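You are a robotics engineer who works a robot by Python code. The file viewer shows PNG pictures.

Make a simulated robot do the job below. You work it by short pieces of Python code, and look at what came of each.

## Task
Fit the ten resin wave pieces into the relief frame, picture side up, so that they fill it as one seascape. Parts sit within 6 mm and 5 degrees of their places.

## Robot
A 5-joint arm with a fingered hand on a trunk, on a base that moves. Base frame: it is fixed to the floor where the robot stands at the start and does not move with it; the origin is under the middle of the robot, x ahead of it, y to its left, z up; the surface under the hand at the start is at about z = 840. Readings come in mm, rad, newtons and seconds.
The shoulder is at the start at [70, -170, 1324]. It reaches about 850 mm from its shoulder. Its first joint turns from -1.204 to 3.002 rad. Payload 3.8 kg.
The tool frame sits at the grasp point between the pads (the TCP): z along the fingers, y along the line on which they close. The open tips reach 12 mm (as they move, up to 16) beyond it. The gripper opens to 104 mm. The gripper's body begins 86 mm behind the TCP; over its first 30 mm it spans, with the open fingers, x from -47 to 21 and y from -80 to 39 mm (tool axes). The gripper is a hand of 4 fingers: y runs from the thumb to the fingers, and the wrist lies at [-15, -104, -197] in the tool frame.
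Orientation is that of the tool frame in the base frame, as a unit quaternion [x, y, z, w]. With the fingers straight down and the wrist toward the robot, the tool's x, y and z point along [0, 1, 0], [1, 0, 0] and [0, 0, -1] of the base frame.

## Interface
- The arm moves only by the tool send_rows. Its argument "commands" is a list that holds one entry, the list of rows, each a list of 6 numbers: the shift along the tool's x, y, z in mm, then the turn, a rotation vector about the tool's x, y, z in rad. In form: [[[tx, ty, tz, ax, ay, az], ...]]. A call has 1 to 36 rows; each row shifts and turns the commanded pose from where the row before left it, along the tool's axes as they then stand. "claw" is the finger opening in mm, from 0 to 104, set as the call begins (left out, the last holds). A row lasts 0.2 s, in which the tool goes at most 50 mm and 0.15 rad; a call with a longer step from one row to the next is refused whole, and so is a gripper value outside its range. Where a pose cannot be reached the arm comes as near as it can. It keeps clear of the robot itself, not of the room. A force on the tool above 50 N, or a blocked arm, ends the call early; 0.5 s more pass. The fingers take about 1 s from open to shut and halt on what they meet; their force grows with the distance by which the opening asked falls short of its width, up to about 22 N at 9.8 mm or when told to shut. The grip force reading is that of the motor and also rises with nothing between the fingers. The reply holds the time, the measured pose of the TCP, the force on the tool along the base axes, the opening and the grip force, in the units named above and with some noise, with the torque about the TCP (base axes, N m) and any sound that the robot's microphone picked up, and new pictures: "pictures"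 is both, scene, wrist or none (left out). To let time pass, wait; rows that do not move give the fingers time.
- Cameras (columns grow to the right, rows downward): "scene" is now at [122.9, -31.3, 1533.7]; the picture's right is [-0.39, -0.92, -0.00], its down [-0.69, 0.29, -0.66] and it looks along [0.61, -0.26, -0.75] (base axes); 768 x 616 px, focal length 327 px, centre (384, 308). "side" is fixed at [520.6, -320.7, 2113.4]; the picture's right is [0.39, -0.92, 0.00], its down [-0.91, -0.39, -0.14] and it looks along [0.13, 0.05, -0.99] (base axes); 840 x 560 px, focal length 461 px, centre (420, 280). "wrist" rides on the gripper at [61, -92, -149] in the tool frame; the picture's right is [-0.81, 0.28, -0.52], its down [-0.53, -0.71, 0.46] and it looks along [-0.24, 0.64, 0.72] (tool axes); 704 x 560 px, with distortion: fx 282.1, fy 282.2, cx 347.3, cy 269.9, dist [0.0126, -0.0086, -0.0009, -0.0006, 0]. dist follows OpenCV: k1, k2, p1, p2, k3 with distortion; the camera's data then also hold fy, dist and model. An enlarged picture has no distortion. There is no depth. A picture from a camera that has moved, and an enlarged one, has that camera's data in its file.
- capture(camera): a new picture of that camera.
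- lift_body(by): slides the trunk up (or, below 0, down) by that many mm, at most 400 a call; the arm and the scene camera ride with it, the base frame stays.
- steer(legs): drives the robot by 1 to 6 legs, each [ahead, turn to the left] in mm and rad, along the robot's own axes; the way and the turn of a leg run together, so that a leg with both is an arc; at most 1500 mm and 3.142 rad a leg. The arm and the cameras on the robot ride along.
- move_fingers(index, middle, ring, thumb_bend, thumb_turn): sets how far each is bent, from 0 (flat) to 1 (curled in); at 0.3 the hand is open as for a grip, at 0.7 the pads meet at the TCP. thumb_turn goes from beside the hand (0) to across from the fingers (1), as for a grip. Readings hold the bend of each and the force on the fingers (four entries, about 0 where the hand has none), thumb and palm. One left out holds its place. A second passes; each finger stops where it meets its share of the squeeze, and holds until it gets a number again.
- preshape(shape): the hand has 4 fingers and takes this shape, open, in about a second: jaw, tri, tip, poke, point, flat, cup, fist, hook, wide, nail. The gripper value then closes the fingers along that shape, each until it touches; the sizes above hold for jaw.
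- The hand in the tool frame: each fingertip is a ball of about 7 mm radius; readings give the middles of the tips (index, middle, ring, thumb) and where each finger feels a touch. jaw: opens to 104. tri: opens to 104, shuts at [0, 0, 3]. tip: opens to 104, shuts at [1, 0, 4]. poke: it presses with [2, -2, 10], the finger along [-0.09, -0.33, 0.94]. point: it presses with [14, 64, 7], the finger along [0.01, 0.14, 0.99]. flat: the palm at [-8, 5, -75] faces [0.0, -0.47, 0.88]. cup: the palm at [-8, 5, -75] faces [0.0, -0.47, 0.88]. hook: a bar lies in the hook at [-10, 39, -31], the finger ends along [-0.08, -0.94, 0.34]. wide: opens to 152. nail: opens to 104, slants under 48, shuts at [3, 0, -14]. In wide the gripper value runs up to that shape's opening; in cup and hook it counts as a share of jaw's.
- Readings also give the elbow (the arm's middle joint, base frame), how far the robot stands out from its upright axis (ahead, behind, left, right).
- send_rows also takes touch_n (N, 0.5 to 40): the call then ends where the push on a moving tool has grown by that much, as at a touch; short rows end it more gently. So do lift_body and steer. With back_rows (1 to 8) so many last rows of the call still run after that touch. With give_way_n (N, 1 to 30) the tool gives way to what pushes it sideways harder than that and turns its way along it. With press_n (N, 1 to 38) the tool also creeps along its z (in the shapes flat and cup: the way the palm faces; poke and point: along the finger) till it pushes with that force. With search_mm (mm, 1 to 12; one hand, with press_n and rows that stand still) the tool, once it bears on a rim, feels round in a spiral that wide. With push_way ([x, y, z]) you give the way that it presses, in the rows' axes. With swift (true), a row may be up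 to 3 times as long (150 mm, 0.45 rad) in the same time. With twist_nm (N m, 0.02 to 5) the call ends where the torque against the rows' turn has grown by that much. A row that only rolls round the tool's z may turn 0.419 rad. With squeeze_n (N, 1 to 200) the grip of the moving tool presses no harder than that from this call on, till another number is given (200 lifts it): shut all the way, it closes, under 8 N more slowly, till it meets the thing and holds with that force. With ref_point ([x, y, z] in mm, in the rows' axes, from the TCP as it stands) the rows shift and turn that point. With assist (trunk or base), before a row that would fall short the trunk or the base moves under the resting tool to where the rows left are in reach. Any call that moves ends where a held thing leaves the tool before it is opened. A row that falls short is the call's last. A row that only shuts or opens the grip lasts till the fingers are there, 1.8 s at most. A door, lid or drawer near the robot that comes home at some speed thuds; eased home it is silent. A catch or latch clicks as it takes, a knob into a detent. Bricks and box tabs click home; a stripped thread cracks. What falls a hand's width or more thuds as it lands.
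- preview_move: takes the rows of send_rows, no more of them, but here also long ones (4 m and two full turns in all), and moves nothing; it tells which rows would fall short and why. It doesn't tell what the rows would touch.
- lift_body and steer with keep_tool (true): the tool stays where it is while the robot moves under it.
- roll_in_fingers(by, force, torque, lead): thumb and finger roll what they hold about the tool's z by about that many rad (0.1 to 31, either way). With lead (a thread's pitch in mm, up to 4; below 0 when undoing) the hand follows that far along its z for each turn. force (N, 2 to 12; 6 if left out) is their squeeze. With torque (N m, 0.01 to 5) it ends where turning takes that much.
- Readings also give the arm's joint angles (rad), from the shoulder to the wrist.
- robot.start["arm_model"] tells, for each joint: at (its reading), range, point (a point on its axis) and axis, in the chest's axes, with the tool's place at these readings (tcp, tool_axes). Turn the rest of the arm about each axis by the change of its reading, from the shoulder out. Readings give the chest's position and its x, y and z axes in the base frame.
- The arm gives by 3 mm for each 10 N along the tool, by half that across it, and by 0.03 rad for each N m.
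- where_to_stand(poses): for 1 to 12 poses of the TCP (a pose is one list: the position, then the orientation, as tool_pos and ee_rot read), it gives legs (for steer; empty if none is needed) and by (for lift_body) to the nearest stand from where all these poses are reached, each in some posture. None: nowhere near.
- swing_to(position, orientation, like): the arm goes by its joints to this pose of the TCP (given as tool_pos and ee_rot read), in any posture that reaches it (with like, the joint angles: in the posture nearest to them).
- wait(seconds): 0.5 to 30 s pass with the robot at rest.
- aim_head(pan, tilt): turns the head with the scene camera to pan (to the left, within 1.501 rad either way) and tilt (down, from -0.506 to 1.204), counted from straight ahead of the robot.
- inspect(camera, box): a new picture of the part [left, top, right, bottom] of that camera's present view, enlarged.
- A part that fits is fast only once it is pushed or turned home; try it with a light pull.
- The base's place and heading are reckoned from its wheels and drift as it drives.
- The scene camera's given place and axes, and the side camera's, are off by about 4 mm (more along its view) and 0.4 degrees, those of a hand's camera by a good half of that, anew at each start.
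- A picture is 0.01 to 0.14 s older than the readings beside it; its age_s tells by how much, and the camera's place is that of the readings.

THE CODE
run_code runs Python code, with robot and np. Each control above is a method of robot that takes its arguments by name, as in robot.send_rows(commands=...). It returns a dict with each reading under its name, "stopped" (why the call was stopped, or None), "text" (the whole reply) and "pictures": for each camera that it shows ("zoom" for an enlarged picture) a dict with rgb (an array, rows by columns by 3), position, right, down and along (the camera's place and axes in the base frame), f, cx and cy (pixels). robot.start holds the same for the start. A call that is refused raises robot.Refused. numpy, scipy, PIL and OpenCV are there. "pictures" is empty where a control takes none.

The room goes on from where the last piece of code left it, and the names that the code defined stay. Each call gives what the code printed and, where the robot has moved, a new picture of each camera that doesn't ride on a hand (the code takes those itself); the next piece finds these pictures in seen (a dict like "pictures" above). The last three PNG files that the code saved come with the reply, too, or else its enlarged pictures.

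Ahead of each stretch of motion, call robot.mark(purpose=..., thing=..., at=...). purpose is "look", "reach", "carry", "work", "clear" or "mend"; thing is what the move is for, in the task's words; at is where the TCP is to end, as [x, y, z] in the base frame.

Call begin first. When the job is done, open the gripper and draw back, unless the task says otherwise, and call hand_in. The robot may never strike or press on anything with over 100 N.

Request:
begin()

```text
The code runs in /workdir/runs/start0.
t: 0.0
tool_pos: [577.7, -155.2, 1116.3]
ee_rot: [0.708, 0.707, 0.0, 0.0]
ft_force: [-0.1, 0.5, -0.3]
wrist_torque: [0.03, -0.03, -0.01]
gripper_width: 103.5
finger_force: 0.1
shape: jaw
bend: [0.3, 0.3, 0.3, 0.3, 0.97]
finger forces: [0.0, 0.0, 0.0, 0.0, 0.0, 0.0]
fingertips: [[5.8, 57.9, 3.0], [-11.3, 59.6, 3.2], [-27.8, 59.1, 0.6], [-0.3, -58.9, 1.6]]
joint angles: [0.691, 0.002, 0.0, 1.941, 0.0, -1.986, 0.0]
elbow: [308.4, -171.6, 1081.1]
trunk travel left (down, up): [-777.0, 163.0]
robot x, y, heading: [-0.6, -0.6, 0.001]
stands out: [654.0, 272.0, 309.0, 309.0]
chest position: [0.5, -0.6, 1323.9]
chest axes: [[1.0, 0.0, -0.0001], [0.0, 1.0, 0.0001], [0.0001, -0.0001, 1.0]]
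head pan, tilt: [-0.405, 0.846]
at 0 s; pictures: scene, side
```

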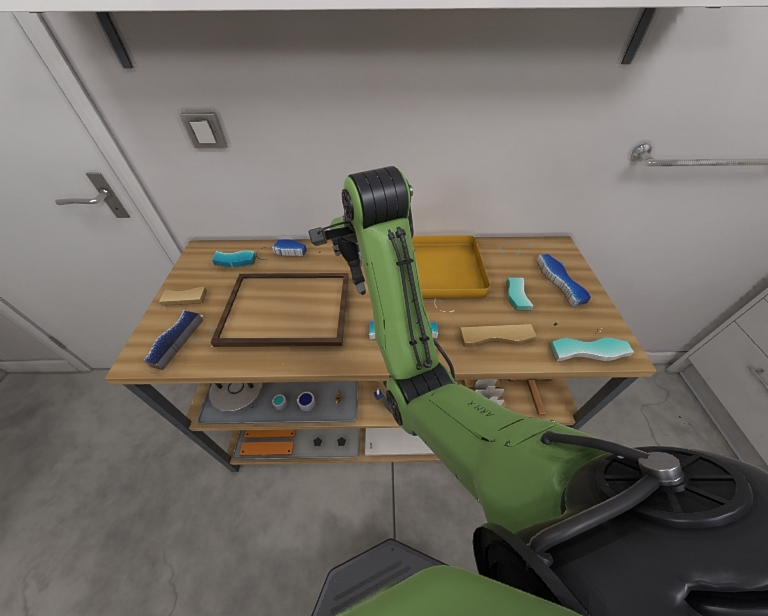

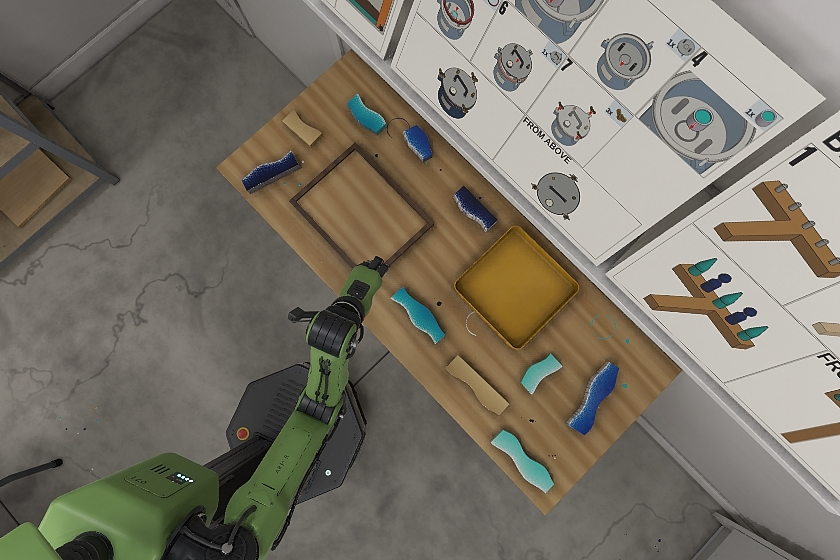

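```python
from PIL import Image
import cv2
print(robot.start.keys())
print(robot.start['arm_model'])
for c,p in robot.start['pictures'].items():
    print(c,{k:v for k,v in p.items() if k!='rgb'})
r=robot.inspect(camera='side',box=[210,60,490,290]); print(r['text'] if 'text' in r else r.keys())
Image.fromarray(r['pictures']['zoom']['rgb']).save('a.png')
print({k:v for k,v in r['pictures']['zoom'].items() if k!='rgb'}, r['pictures']['zoom']['rgb'].shape)
r=robot.inspect(camera='side',box=[370,270,650,510])
Image.fromarray(r['pictures']['zoom']['rgb']).save('b.png')
r=robot.inspect(camera='scene',box=[120,220,380,390])
Image.fromarray(r['pictures']['zoom']['rgb']).save('c.png')
```

```text
dict_keys(['stopped', 'text', 't', 'tool_pos', 'ee_rot', 'ft_force', 'wrist_torque', 'gripper_width', 'finger_force', 'shape', 'bend', 'finger forces', 'fingertips', 'joint angles', 'elbow', 'trunk travel left (down, up)', 'robot x, y, heading', 'stands out', 'chest position', 'chest axes', 'head pan, tilt', 'pictures', 'arm_model'])
{'at': [0.69063, 0.00157, 0.0, 1.9415, 0.0, -1.98618, -0.00017], 'range': [[-1.15192, 2.96706], [-0.40143, 2.56563], [0.0, 0.0], [0.03491, 2.51327], [0.0, 0.0], [-2.00713, 2.00713], [-3.00197, 3.00197]], 'point': [[69.9, -100.3, 0.1], [69.9, -169.4, 0.1], [134.8, -169.6, -78.4], [309.0, -170.0, -242.8], [379.2, -170.0, -178.0], [473.2, -169.8, -9.8], [506.3, -169.9, -53.7]], 'axis': [[0.0, -1.0, 0.0001], [-0.7708, -0.0001, -0.637], [0.0, 0.0, 0.0], [-0.001, -1.0, 0.0014], [0.0, 0.0, 0.0], [-0.001, -1.0, 0.0014], [0.6019, -0.0017, -0.7986]], 'slides': [False, False, False, False, False, False, False], 'tcp': [577.7, -155.2, -207.0], 'tool_axes': [[0.0009, 1.0, -0.0014], [1.0, -0.0009, 0.0001], [0.0001, -0.0014, -1.0]]}
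scene {'position': array([ 122.9,  -31.3, 1533.7]), 'right': array([-3.933e-01, -9.194e-01, -1.000e-04]), 'down': array([-0.6884,  0.2946, -0.6628]), 'along': array([ 0.6094, -0.2606, -0.7488]), 'f': 327.0, 'cx': 384.0, 'cy': 308.0, 'age_s': 0.039}
wrist {'position': array([ 485.1,  -93.2, 1265.7]), 'right': array([ 0.2729, -0.8105,  0.5181]), 'down': array([-0.7143, -0.5316, -0.4552]), 'along': array([ 0.6445, -0.2459, -0.724 ]), 'f': 282.1, 'cx': 347.3, 'cy': 269.9, 'fy': 282.2, 'dist': array([ 0.0126, -0.0086, -0.0009, -0.0006,  0.    ]), 'model': 'radial', 'age_s': 0.017}
side {'position': array([ 520.6, -320.7, 2113.4]), 'right': array([ 0.3948, -0.9188,  0.    ]), 'down': array([-0.91 , -0.391, -0.138]), 'along': array([ 0.1268,  0.0545, -0.9904]), 'f': 461.3, 'cx': 420.0, 'cy': 280.0, 'age_s': 0.066}
2.43 times; it has an f, cx and cy of its own
{'position': array([ 520.6, -320.7, 2113.4]), 'right': array([ 0.3948, -0.9188,  0.    ]), 'down': array([-0.91 , -0.391, -0.138]), 'along': array([ 0.1268,  0.0545, -0.9904]), 'f': 1123.2, 'cx': 590.4, 'cy': 535.7, 'age_s': 0.066} (560, 840, 3)
at 0 s; pictures: a.png, b.png, c.png
```

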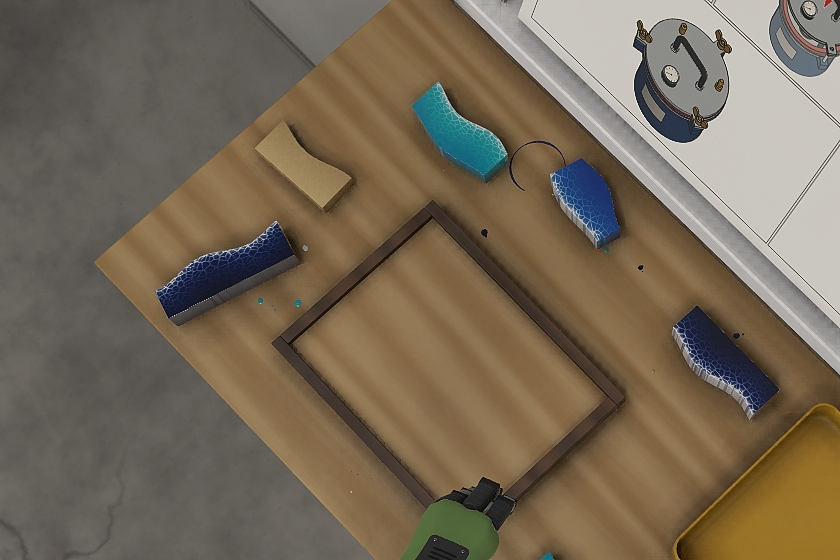

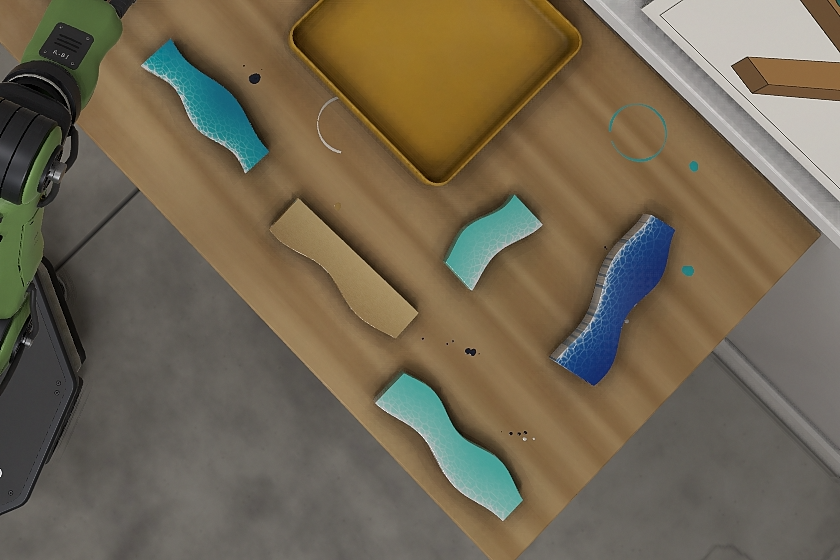

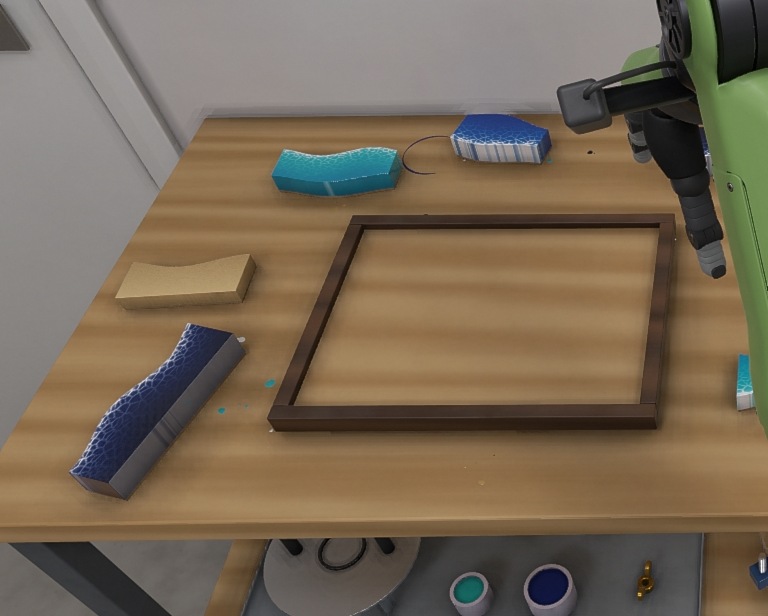

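```python
import pickle
def proj(cam,P):
    P=np.asarray(P,float); d=P-cam['position']
    z=d@cam['along']; x=d@cam['right']/z; y=d@cam['down']/z
    if 'dist' in cam and cam['dist'] is not None:
        k1,k2,p1,p2,k3=cam['dist']; r2=x*x+y*y; s=1+k1*r2+k2*r2*r2+k3*r2**3
        x,y=x*s+2*p1*x*y+p2*(r2+2*x*x), y*s+p1*(r2+2*y*y)+2*p2*x*y
    return np.stack([cam['cx']+cam['f']*x,cam['cy']+cam.get('fy',cam['f'])*y],-1)
def ray(cam,uv):
    uv=np.asarray(uv,float)
    x=(uv[...,0]-cam['cx'])/cam['f']; y=(uv[...,1]-cam['cy'])/cam.get('fy',cam['f'])
    if 'dist' in cam and cam['dist'] is not None:
        k1,k2,p1,p2,k3=cam['dist']; x0,y0=x.copy(),y.copy()
        for i in range(8):
            r2=x*x+y*y; s=1+k1*r2+k2*r2*r2+k3*r2**3
            x,y=(x0-(2*p1*x*y+p2*(r2+2*x*x)))/s,(y0-(p1*(r2+2*y*y)+2*p2*x*y))/s
    return cam['along']+x[...,None]*cam['right']+y[...,None]*cam['down']
def back(cam,uv,z):
    d=ray(cam,uv); t=(z-cam['position'][2])/d[...,2]
    return cam['position']+t[...,None]*d
def zoom(camera,box):
    return robot.inspect(camera=camera,box=[int(b) for b in box])['pictures']['zoom']
side0=robot.start['pictures']['side']; scene0=robot.start['pictures']['scene']
cs={'navyL':(270,172),'sandS':(302,127),'tealS':(367,113),'blueS':(418,143),'navyS':(475,208),'tealL':(418,315),'sandL':(477,385),'aquaS':(541,373),'blueL':(594,398),'aquaL':(522,460)}
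ZS={}
for k,(u,v) in cs.items():
    ZS[k]=zoom('side',[u-69,v-46,u+69,v+46])
print(ZS[k]['f'])
ims=[ZS[k]['rgb'][:, 140:700] for k in cs]
Image.fromarray(np.vstack([np.hstack(ims[0:2]),np.hstack(ims[2:4])])).save('a.png')
Image.fromarray(np.vstack([np.hstack(ims[4:6]),np.hstack(ims[6:8])])).save('b.png')
Image.fromarray(np.hstack(ims[8:10])).save('c.png')
```

```text
2808.1
at 0 s; pictures: a.png, b.png, c.png
```

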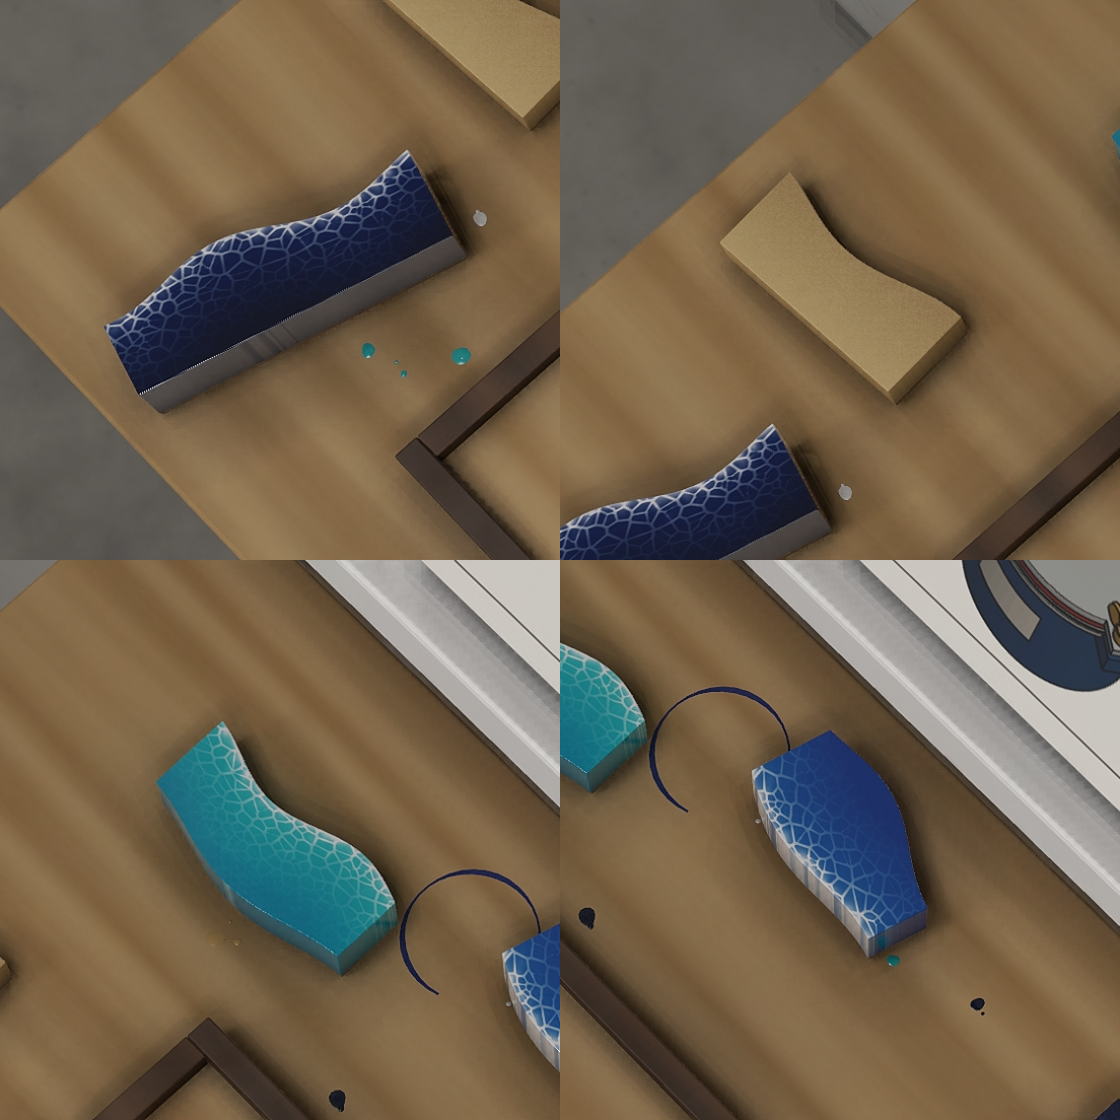

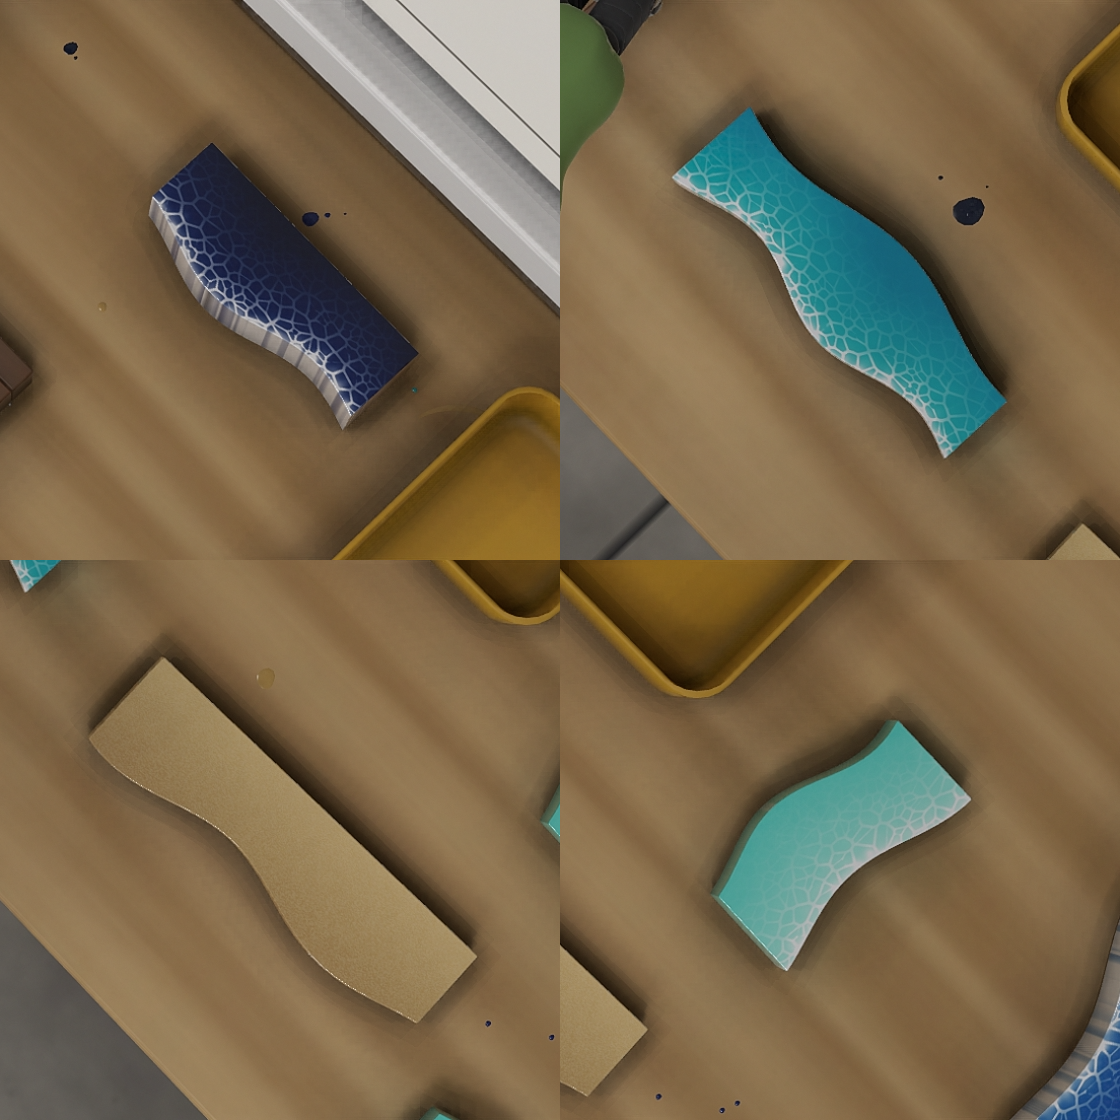

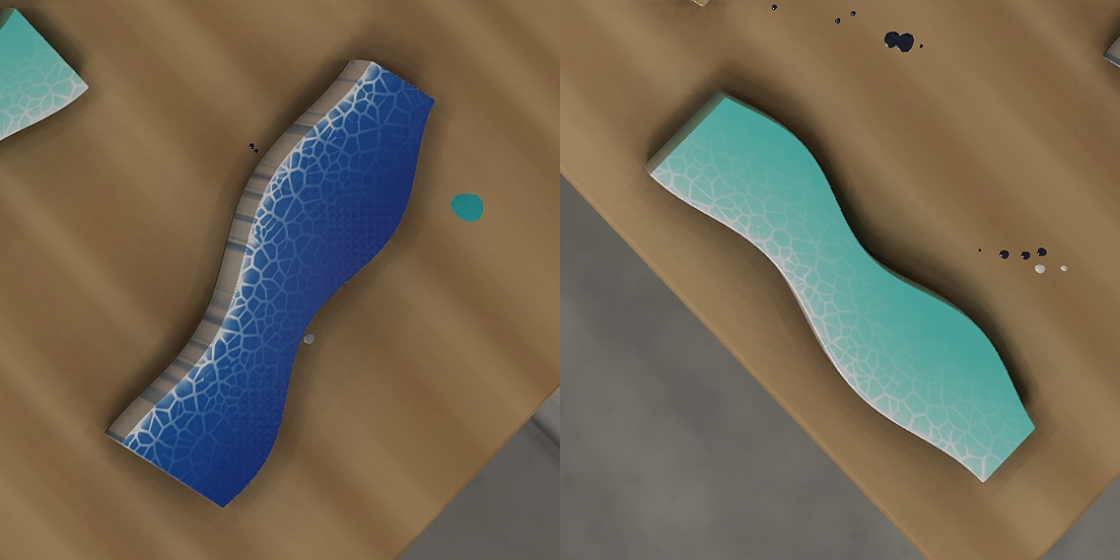

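```python
cc={'navyL':(173,338),'sandS':(183,296),'tealS':(234,258),'blueS':(289,248),'tealL':(403,330),'sandL':(498,333),'aquaS':(519,293),'blueL':(564,280),'aquaL':(592,349)}
ZC={}
for k,(u,v) in cc.items():
    ZC[k]=zoom('scene',[u-63,v-50,u+63,v+51])
print(ZC[k]['f'],ZC[k]['rgb'].shape)
ims=[ZC[k]['rgb'][58:558, 104:664] for k in cc]
Image.fromarray(np.vstack([np.hstack(ims[0:2]),np.hstack(ims[2:4])])).save('a.png')
Image.fromarray(np.vstack([np.hstack(ims[5:7]),np.hstack(ims[7:9])])).save('b.png')
ZS['frame']=zoom('side',[255,133,470,277])
ZC['frame']=zoom('scene',[200,245,360,373])
Image.fromarray(np.vstack([np.pad(ZC['frame']['rgb'],((0,0),(0,72),(0,0))),ZS['frame']['rgb']])).save('c.png')
```

```text
1993.4 (616, 768, 3)
at 0 s; pictures: a.png, b.png, c.png
```

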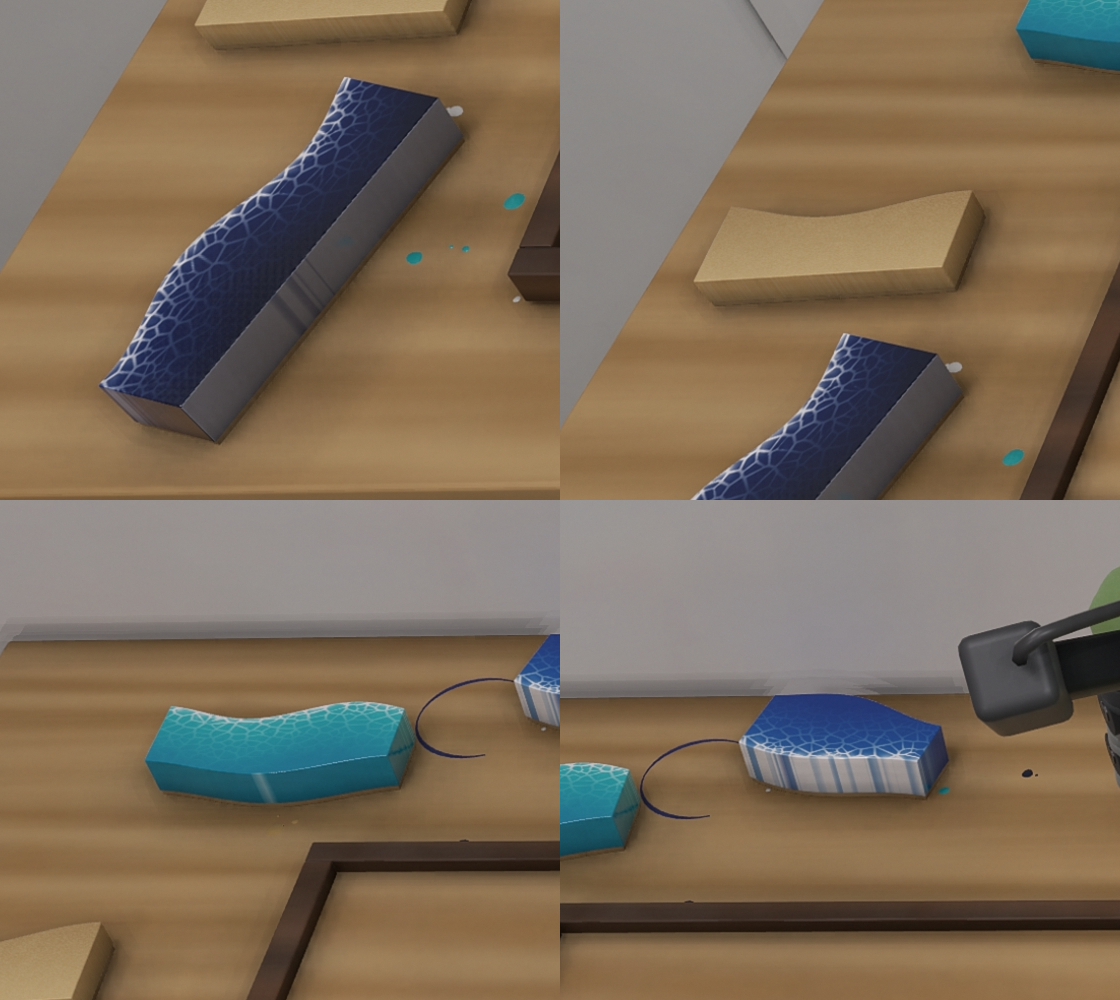

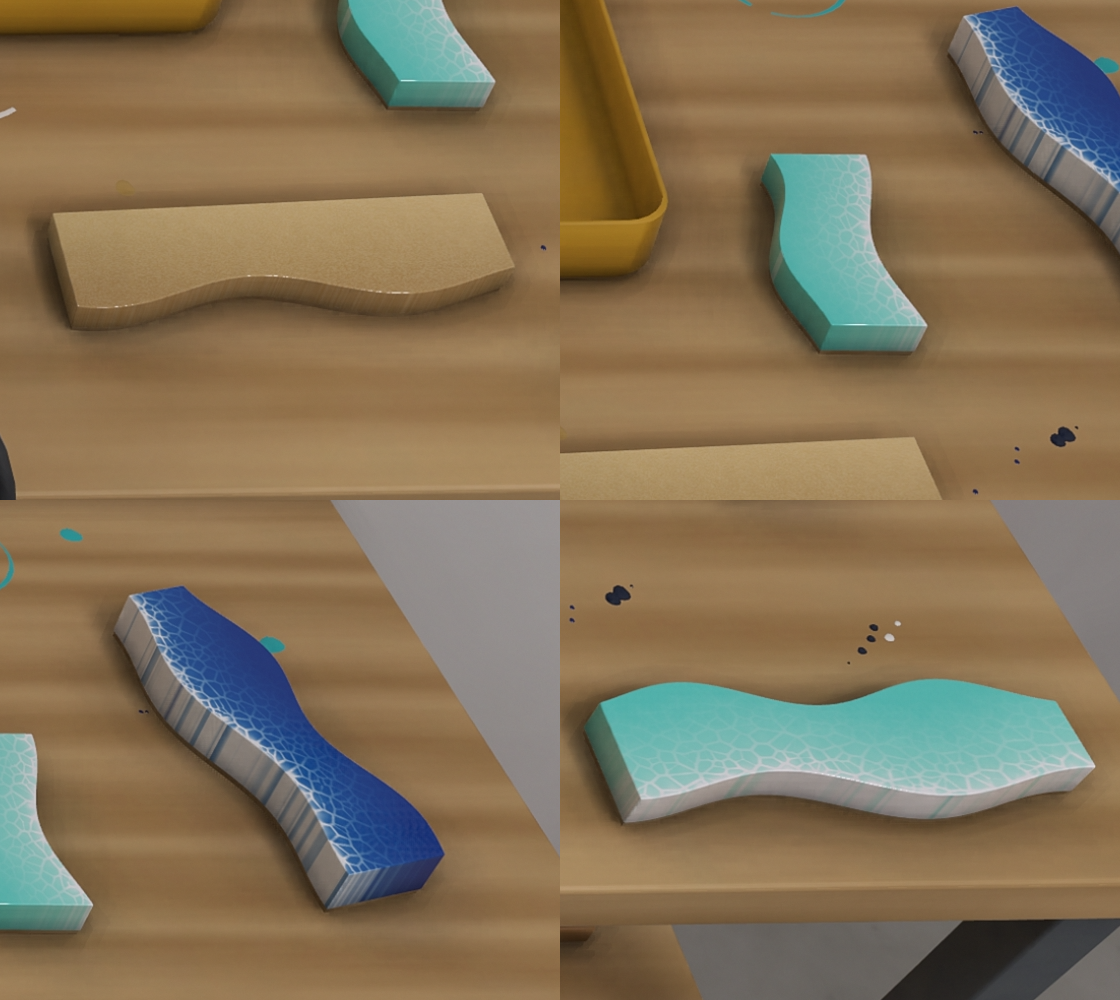

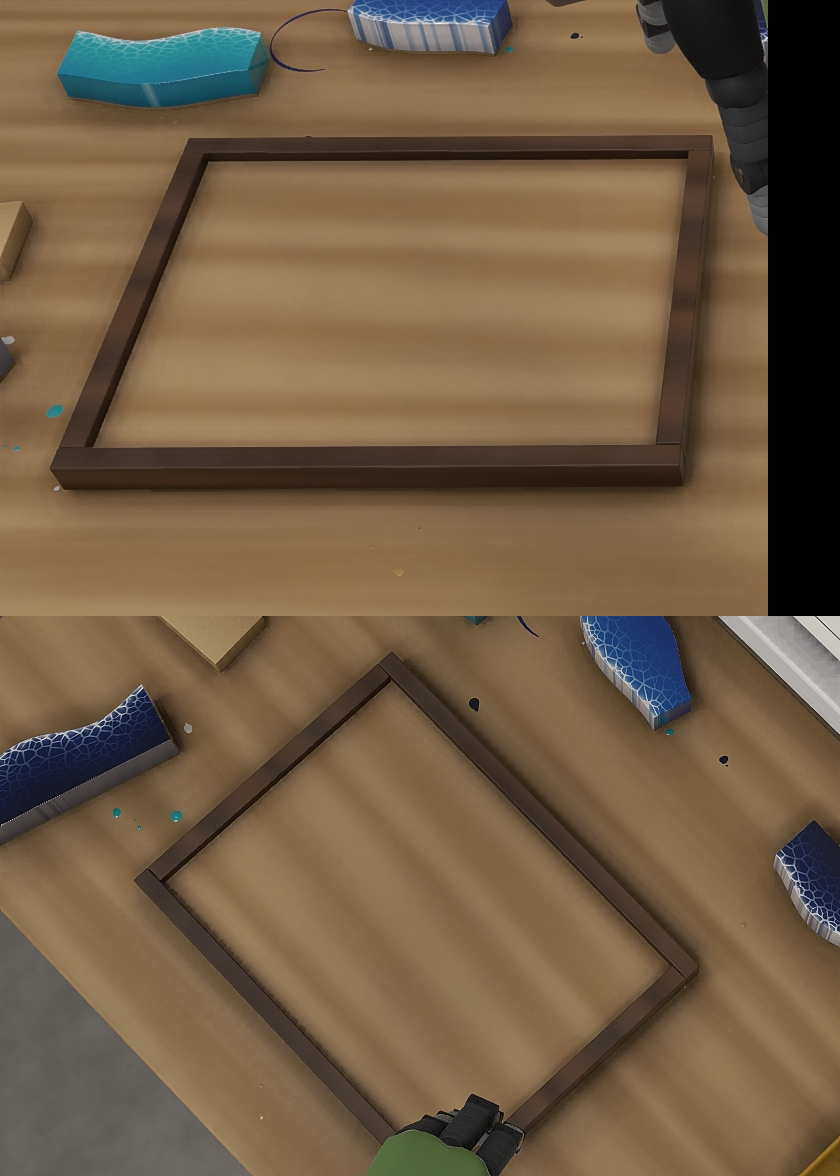

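```python
def tri(obs):
    A=np.zeros((3,3)); b=np.zeros(3)
    for cam,uv in obs:
        d=ray(cam,np.array(uv,float)); d/=np.linalg.norm(d); M=np.eye(3)-np.outer(d,d); A+=M; b+=M@cam['position']
    P=np.linalg.solve(A,b)
    err=[np.linalg.norm(np.cross(P-cam['position'],ray(cam,np.array(uv,float))/np.linalg.norm(ray(cam,np.array(uv,float))))) for cam,uv in obs]
    return P,err
def S(k,u,v): return (ZS[k],(u%560+140,v%560))
def C(k,u,v): return (ZC[k],(u%560+104,v%500+58))
pairs={
'navyL':[((106,326),(100,385)),((407,150),(345,77)),((452,236),(437,98)),((140,394),(181,406)),((163,412),(219,443)),((466,256),(464,137))],
'sandS':[((720,243),(695,282)),((790,173),(731,207)),((962,316),(972,191)),((889,391),(945,266)),((897,404),(955,290))],
'tealS':[((157,781),(146,762)),((222,722),(171,707)),((392,906),(404,708)),((338,957),(389,755)),((342,975),(399,788))],
'blueS':[((753,770),(740,741)),((923,911),(941,726)),((867,938),(922,757)),((869,958),(926,797))],
'sandL':[((166,657),(53,213)),((477,957),(482,194)),((417,1022),(514,266)),((91,739),(77,306))],
'aquaS':[((899,721),(771,154)),((970,799),(867,155)),((788,970),(927,325)),((719,896),(831,324))],
'blueL':[((374,62),(130,595)),((434,100),(184,587)),((224,507),(444,853)),((125,443),(346,873)),((106,432),(326,909))],
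'aquaL':[((727,97),(602,702)),((1035,428),(1057,701)),((984,482),(1095,766)),((651,176),(641,799))],
}
for k,pp in pairs.items():
    for s,c in pp:
        P,e=tri([S(k,*s),C(k,*c)]); print(k,P.round(1),np.round(e,1))
fp=[((135,879),(51,468)),((392,652),(189,139)),((698,968),(713,135)),((161,879),(85,447)),((390,677),(204,154)),((669,962),(688,151)),((166,882),(93,446)),((394,682),(208,162))]
for s,c in fp:
    P,e=tri([(ZS['frame'],(s[0],s[1]-616)),(ZC['frame'],c)]); print('frame',P.round(1),np.round(e,1))
# stains
for s,c in [((176,816),(55,411)),((117,812),(17,449)),((724,760),(575,36)),((670,732),(509,49)),((262,1117),(399,572))]:
    P,e=tri([(ZS['frame'],(s[0],s[1]-616)),(ZC['frame'],c)]); print('stain',P.round(1),np.round(e,1))
for s,c in [((1040,268),(889,637)),((1004,254),(862,650)),((899,41),(618,594))]:
    P,e=tri([S('aquaL',*s),C('aquaL',*c)]); print('stain',P.round(1),np.round(e,1))
```

```text
navyL [746.2 331.9 855.5] [3.4 3.4]
navyL [878.8 238.  859.3] [3.2 3.2]
navyL [849.  200.4 859.6] [3.3 3.3]
navyL [722.9 302.4 855.6] [3.1 3.1]
navyL [724.  302.7 826. ] [2.9 2.9]
navyL [849.8 200.8 831.6] [2.6 2.6]
sandS [954.8 306.3 846.4] [3.5 3.5]
sandS [999.8 290.3 848. ] [3.8 3.8]
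sandS [967.  183.6 847.1] [3.3 3.3]
sandS [918.9 198.8 847.4] [2.7 2.7]
sandS [920.1 200.3 830.1] [3.4 3.4]
tealS [1076.   153.1  853.6] [3.2 3.2]
tealS [1114.8  136.5  856. ] [3.6 3.6]
tealS [1059.9   22.2  859.8] [3.1 3.1]
tealS [1027.5   35.7  857.1] [2.8 2.8]
tealS [1029.5   37.1  833.3] [2.9 2.9]
blueS [1058.6  -36.3  861.4] [2.7 2.7]
blueS [1024.7 -138.3  864.6] [2.3 2.3]
blueS [1001.  -121.   866.4] [1. 1.]
blueS [1004.1 -119.8  837.1] [2.3 2.3]
sandL [ 534.8 -427.3  852.6] [0.7 0.7]
sandL [ 468.5 -601.4  856.5] [1.3 1.3]
sandL [ 432.5 -587.9  856.3] [1.7 1.7]
sandL [ 488.8 -410.5  852.1] [0.5 0.5]
aquaS [ 636.2 -652.7  861.1] [0.5 0.5]
aquaS [ 616.3 -693.4  862.6] [1.2 1.2]
aquaS [ 516.6 -647.3  860.5] [1.2 1.2]
aquaS [ 534.3 -608.   860.2] [1. 1.]
blueL [ 675.6 -801.8  869.9] [0.4 0.4]
blueL [ 670.2 -831.9  869.7] [1. 1.]
blueL [ 473.3 -807.8  869.6] [1.3 1.3]
blueL [ 481.9 -759.8  867.8] [0.6 0.6]
blueL [ 481.5 -759.5  844. ] [1.6 1.6]
aquaL [ 400.9 -611.1  860.1] [2.1 2.1]
aquaL [ 326.5 -780.6  863.4] [2.4 2.4]
aquaL [ 297.6 -768.8  862.3] [2.3 2.3]
aquaL [ 357.7 -593.2  859. ] [1.6 1.6]
frame [745.2 181.7 849.6] [2.4 2.4]
frame [976.8  80.8 853.9] [3.2 3.2]
frame [ 843.2 -223.6  860.4] [1.3 1.3]
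frame [752.7 164.1 849.5] [2.3 2.3]
frame [958.4  73.9 854.2] [3.1 3.1]
frame [ 839.1 -203.8  857.6] [0.2 0.2]
frame [752.2 160.1 848.9] [2.4 2.4]
frame [959.   72.9 846.3] [3.9 3.9]
stain [804.9 183.1 828.6] [2.7 2.7]
stain [788.2 213.8 830.2] [6.9 6.9]
stain [1003.9 -176.3  835.5] [2.3 2.3]
stain [1008.2 -130.6  835.4] [2.5 2.5]
stain [623.8  27.2 827.9] [1.7 1.7]
stain [ 386.2 -766.6  841.9] [1.9 1.9]
stain [ 385.5 -750.1  841.9] [1.9 1.9]
stain [ 451.4 -675.6  841.7] [1.6 1.6]
at 0 s; pictures: none, as the robot has not moved
```

```python
W0=robot.capture(camera='wrist')['pictures']['wrist']
Image.fromarray(W0['rgb']).resize((1408,1120),Image.LANCZOS).save('a.png')
print({k:v for k,v in W0.items() if k!='rgb'})
```

```text
{'position': array([ 485.1,  -93.2, 1265.7]), 'right': array([ 0.2729, -0.8105,  0.5181]), 'down': array([-0.7143, -0.5316, -0.4552]), 'along': array([ 0.6445, -0.2459, -0.724 ]), 'f': 282.1, 'cx': 347.3, 'cy': 269.9, 'fy': 282.2, 'dist': array([ 0.0126, -0.0086, -0.0009, -0.0006,  0.    ]), 'model': 'radial', 'age_s': 0.017}
at 0 s; pictures: a.png
```

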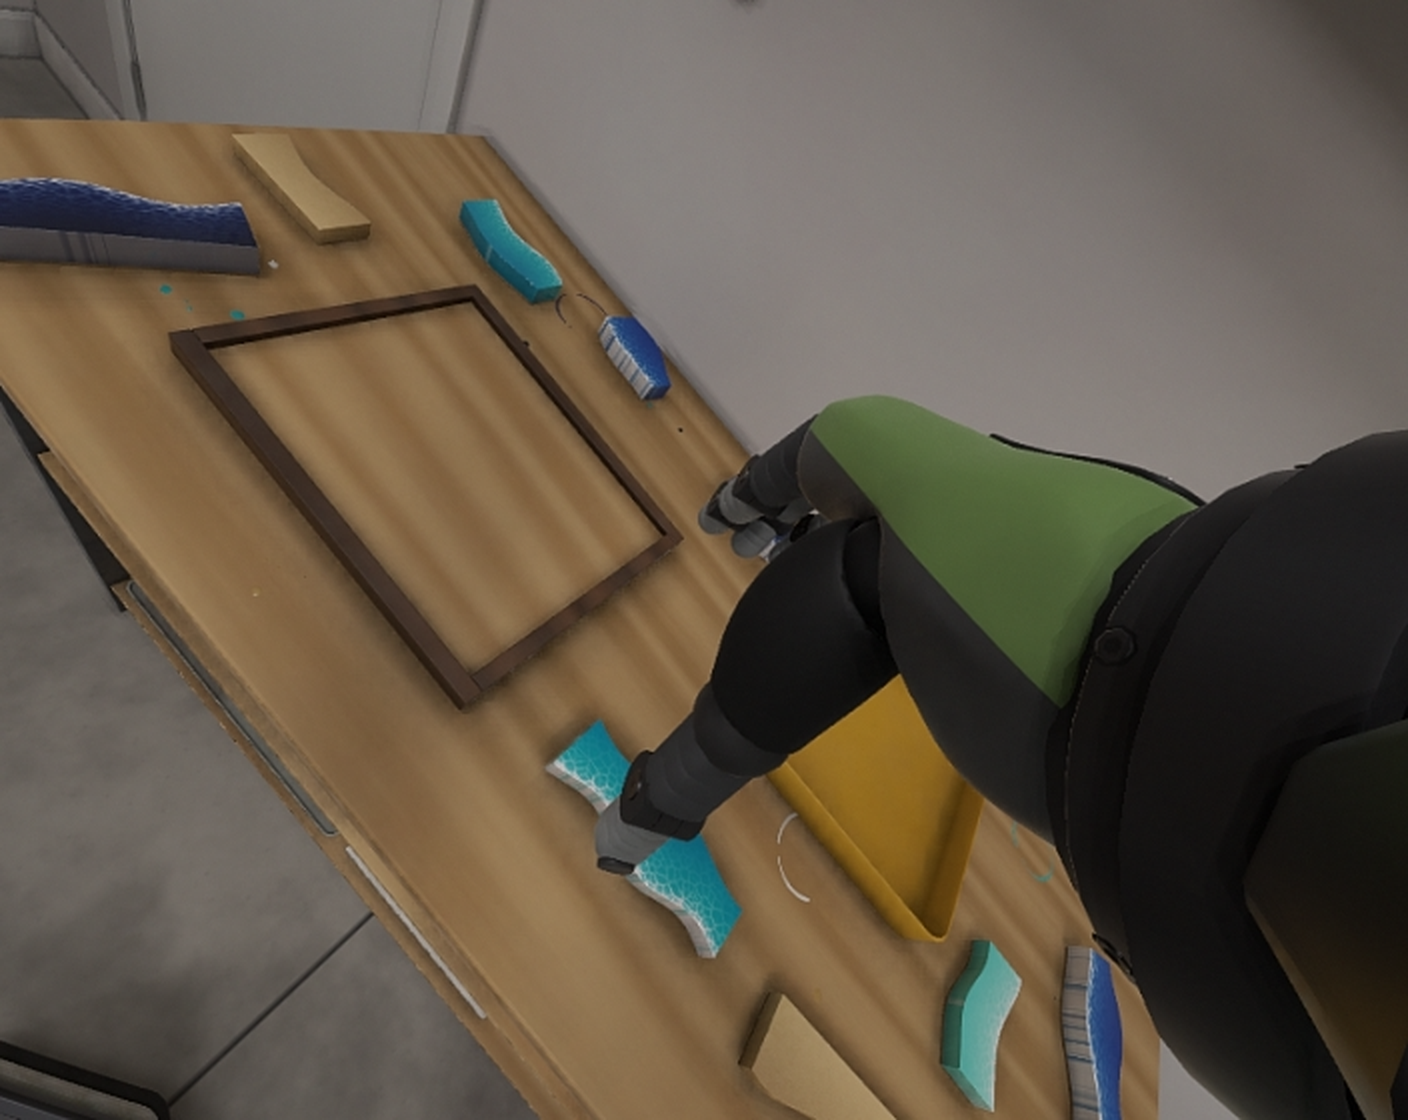

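```python
ZW={}
ZW['a']=zoom('wrist',[60,50,236,190])
ZW['b']=zoom('wrist',[200,85,376,225])
ZW['c']=zoom('wrist',[205,250,381,390])
ZW['d']=zoom('wrist',[340,420,516,560])
for k in ZW: print(ZW[k]['f'],ZW[k]['cx'],ZW[k]['cy'],ZW[k]['rgb'].shape, ZW[k].get('dist'), ZW[k].get('fy'))
Image.fromarray(np.vstack([np.hstack([ZW['a']['rgb'],ZW['b']['rgb']]),np.hstack([ZW['c']['rgb'],ZW['d']['rgb']])])).save('a.png')
```

```text
1125.0 1144.3 876.9 (563, 704, 3) None None
1132.2 588.6 740.1 (563, 704, 3) None None
1131.1 568.6 80.8 (563, 704, 3) None None
1125.0 28.6 -597.4 (563, 704, 3) None None
at 0 s; pictures: a.png
```

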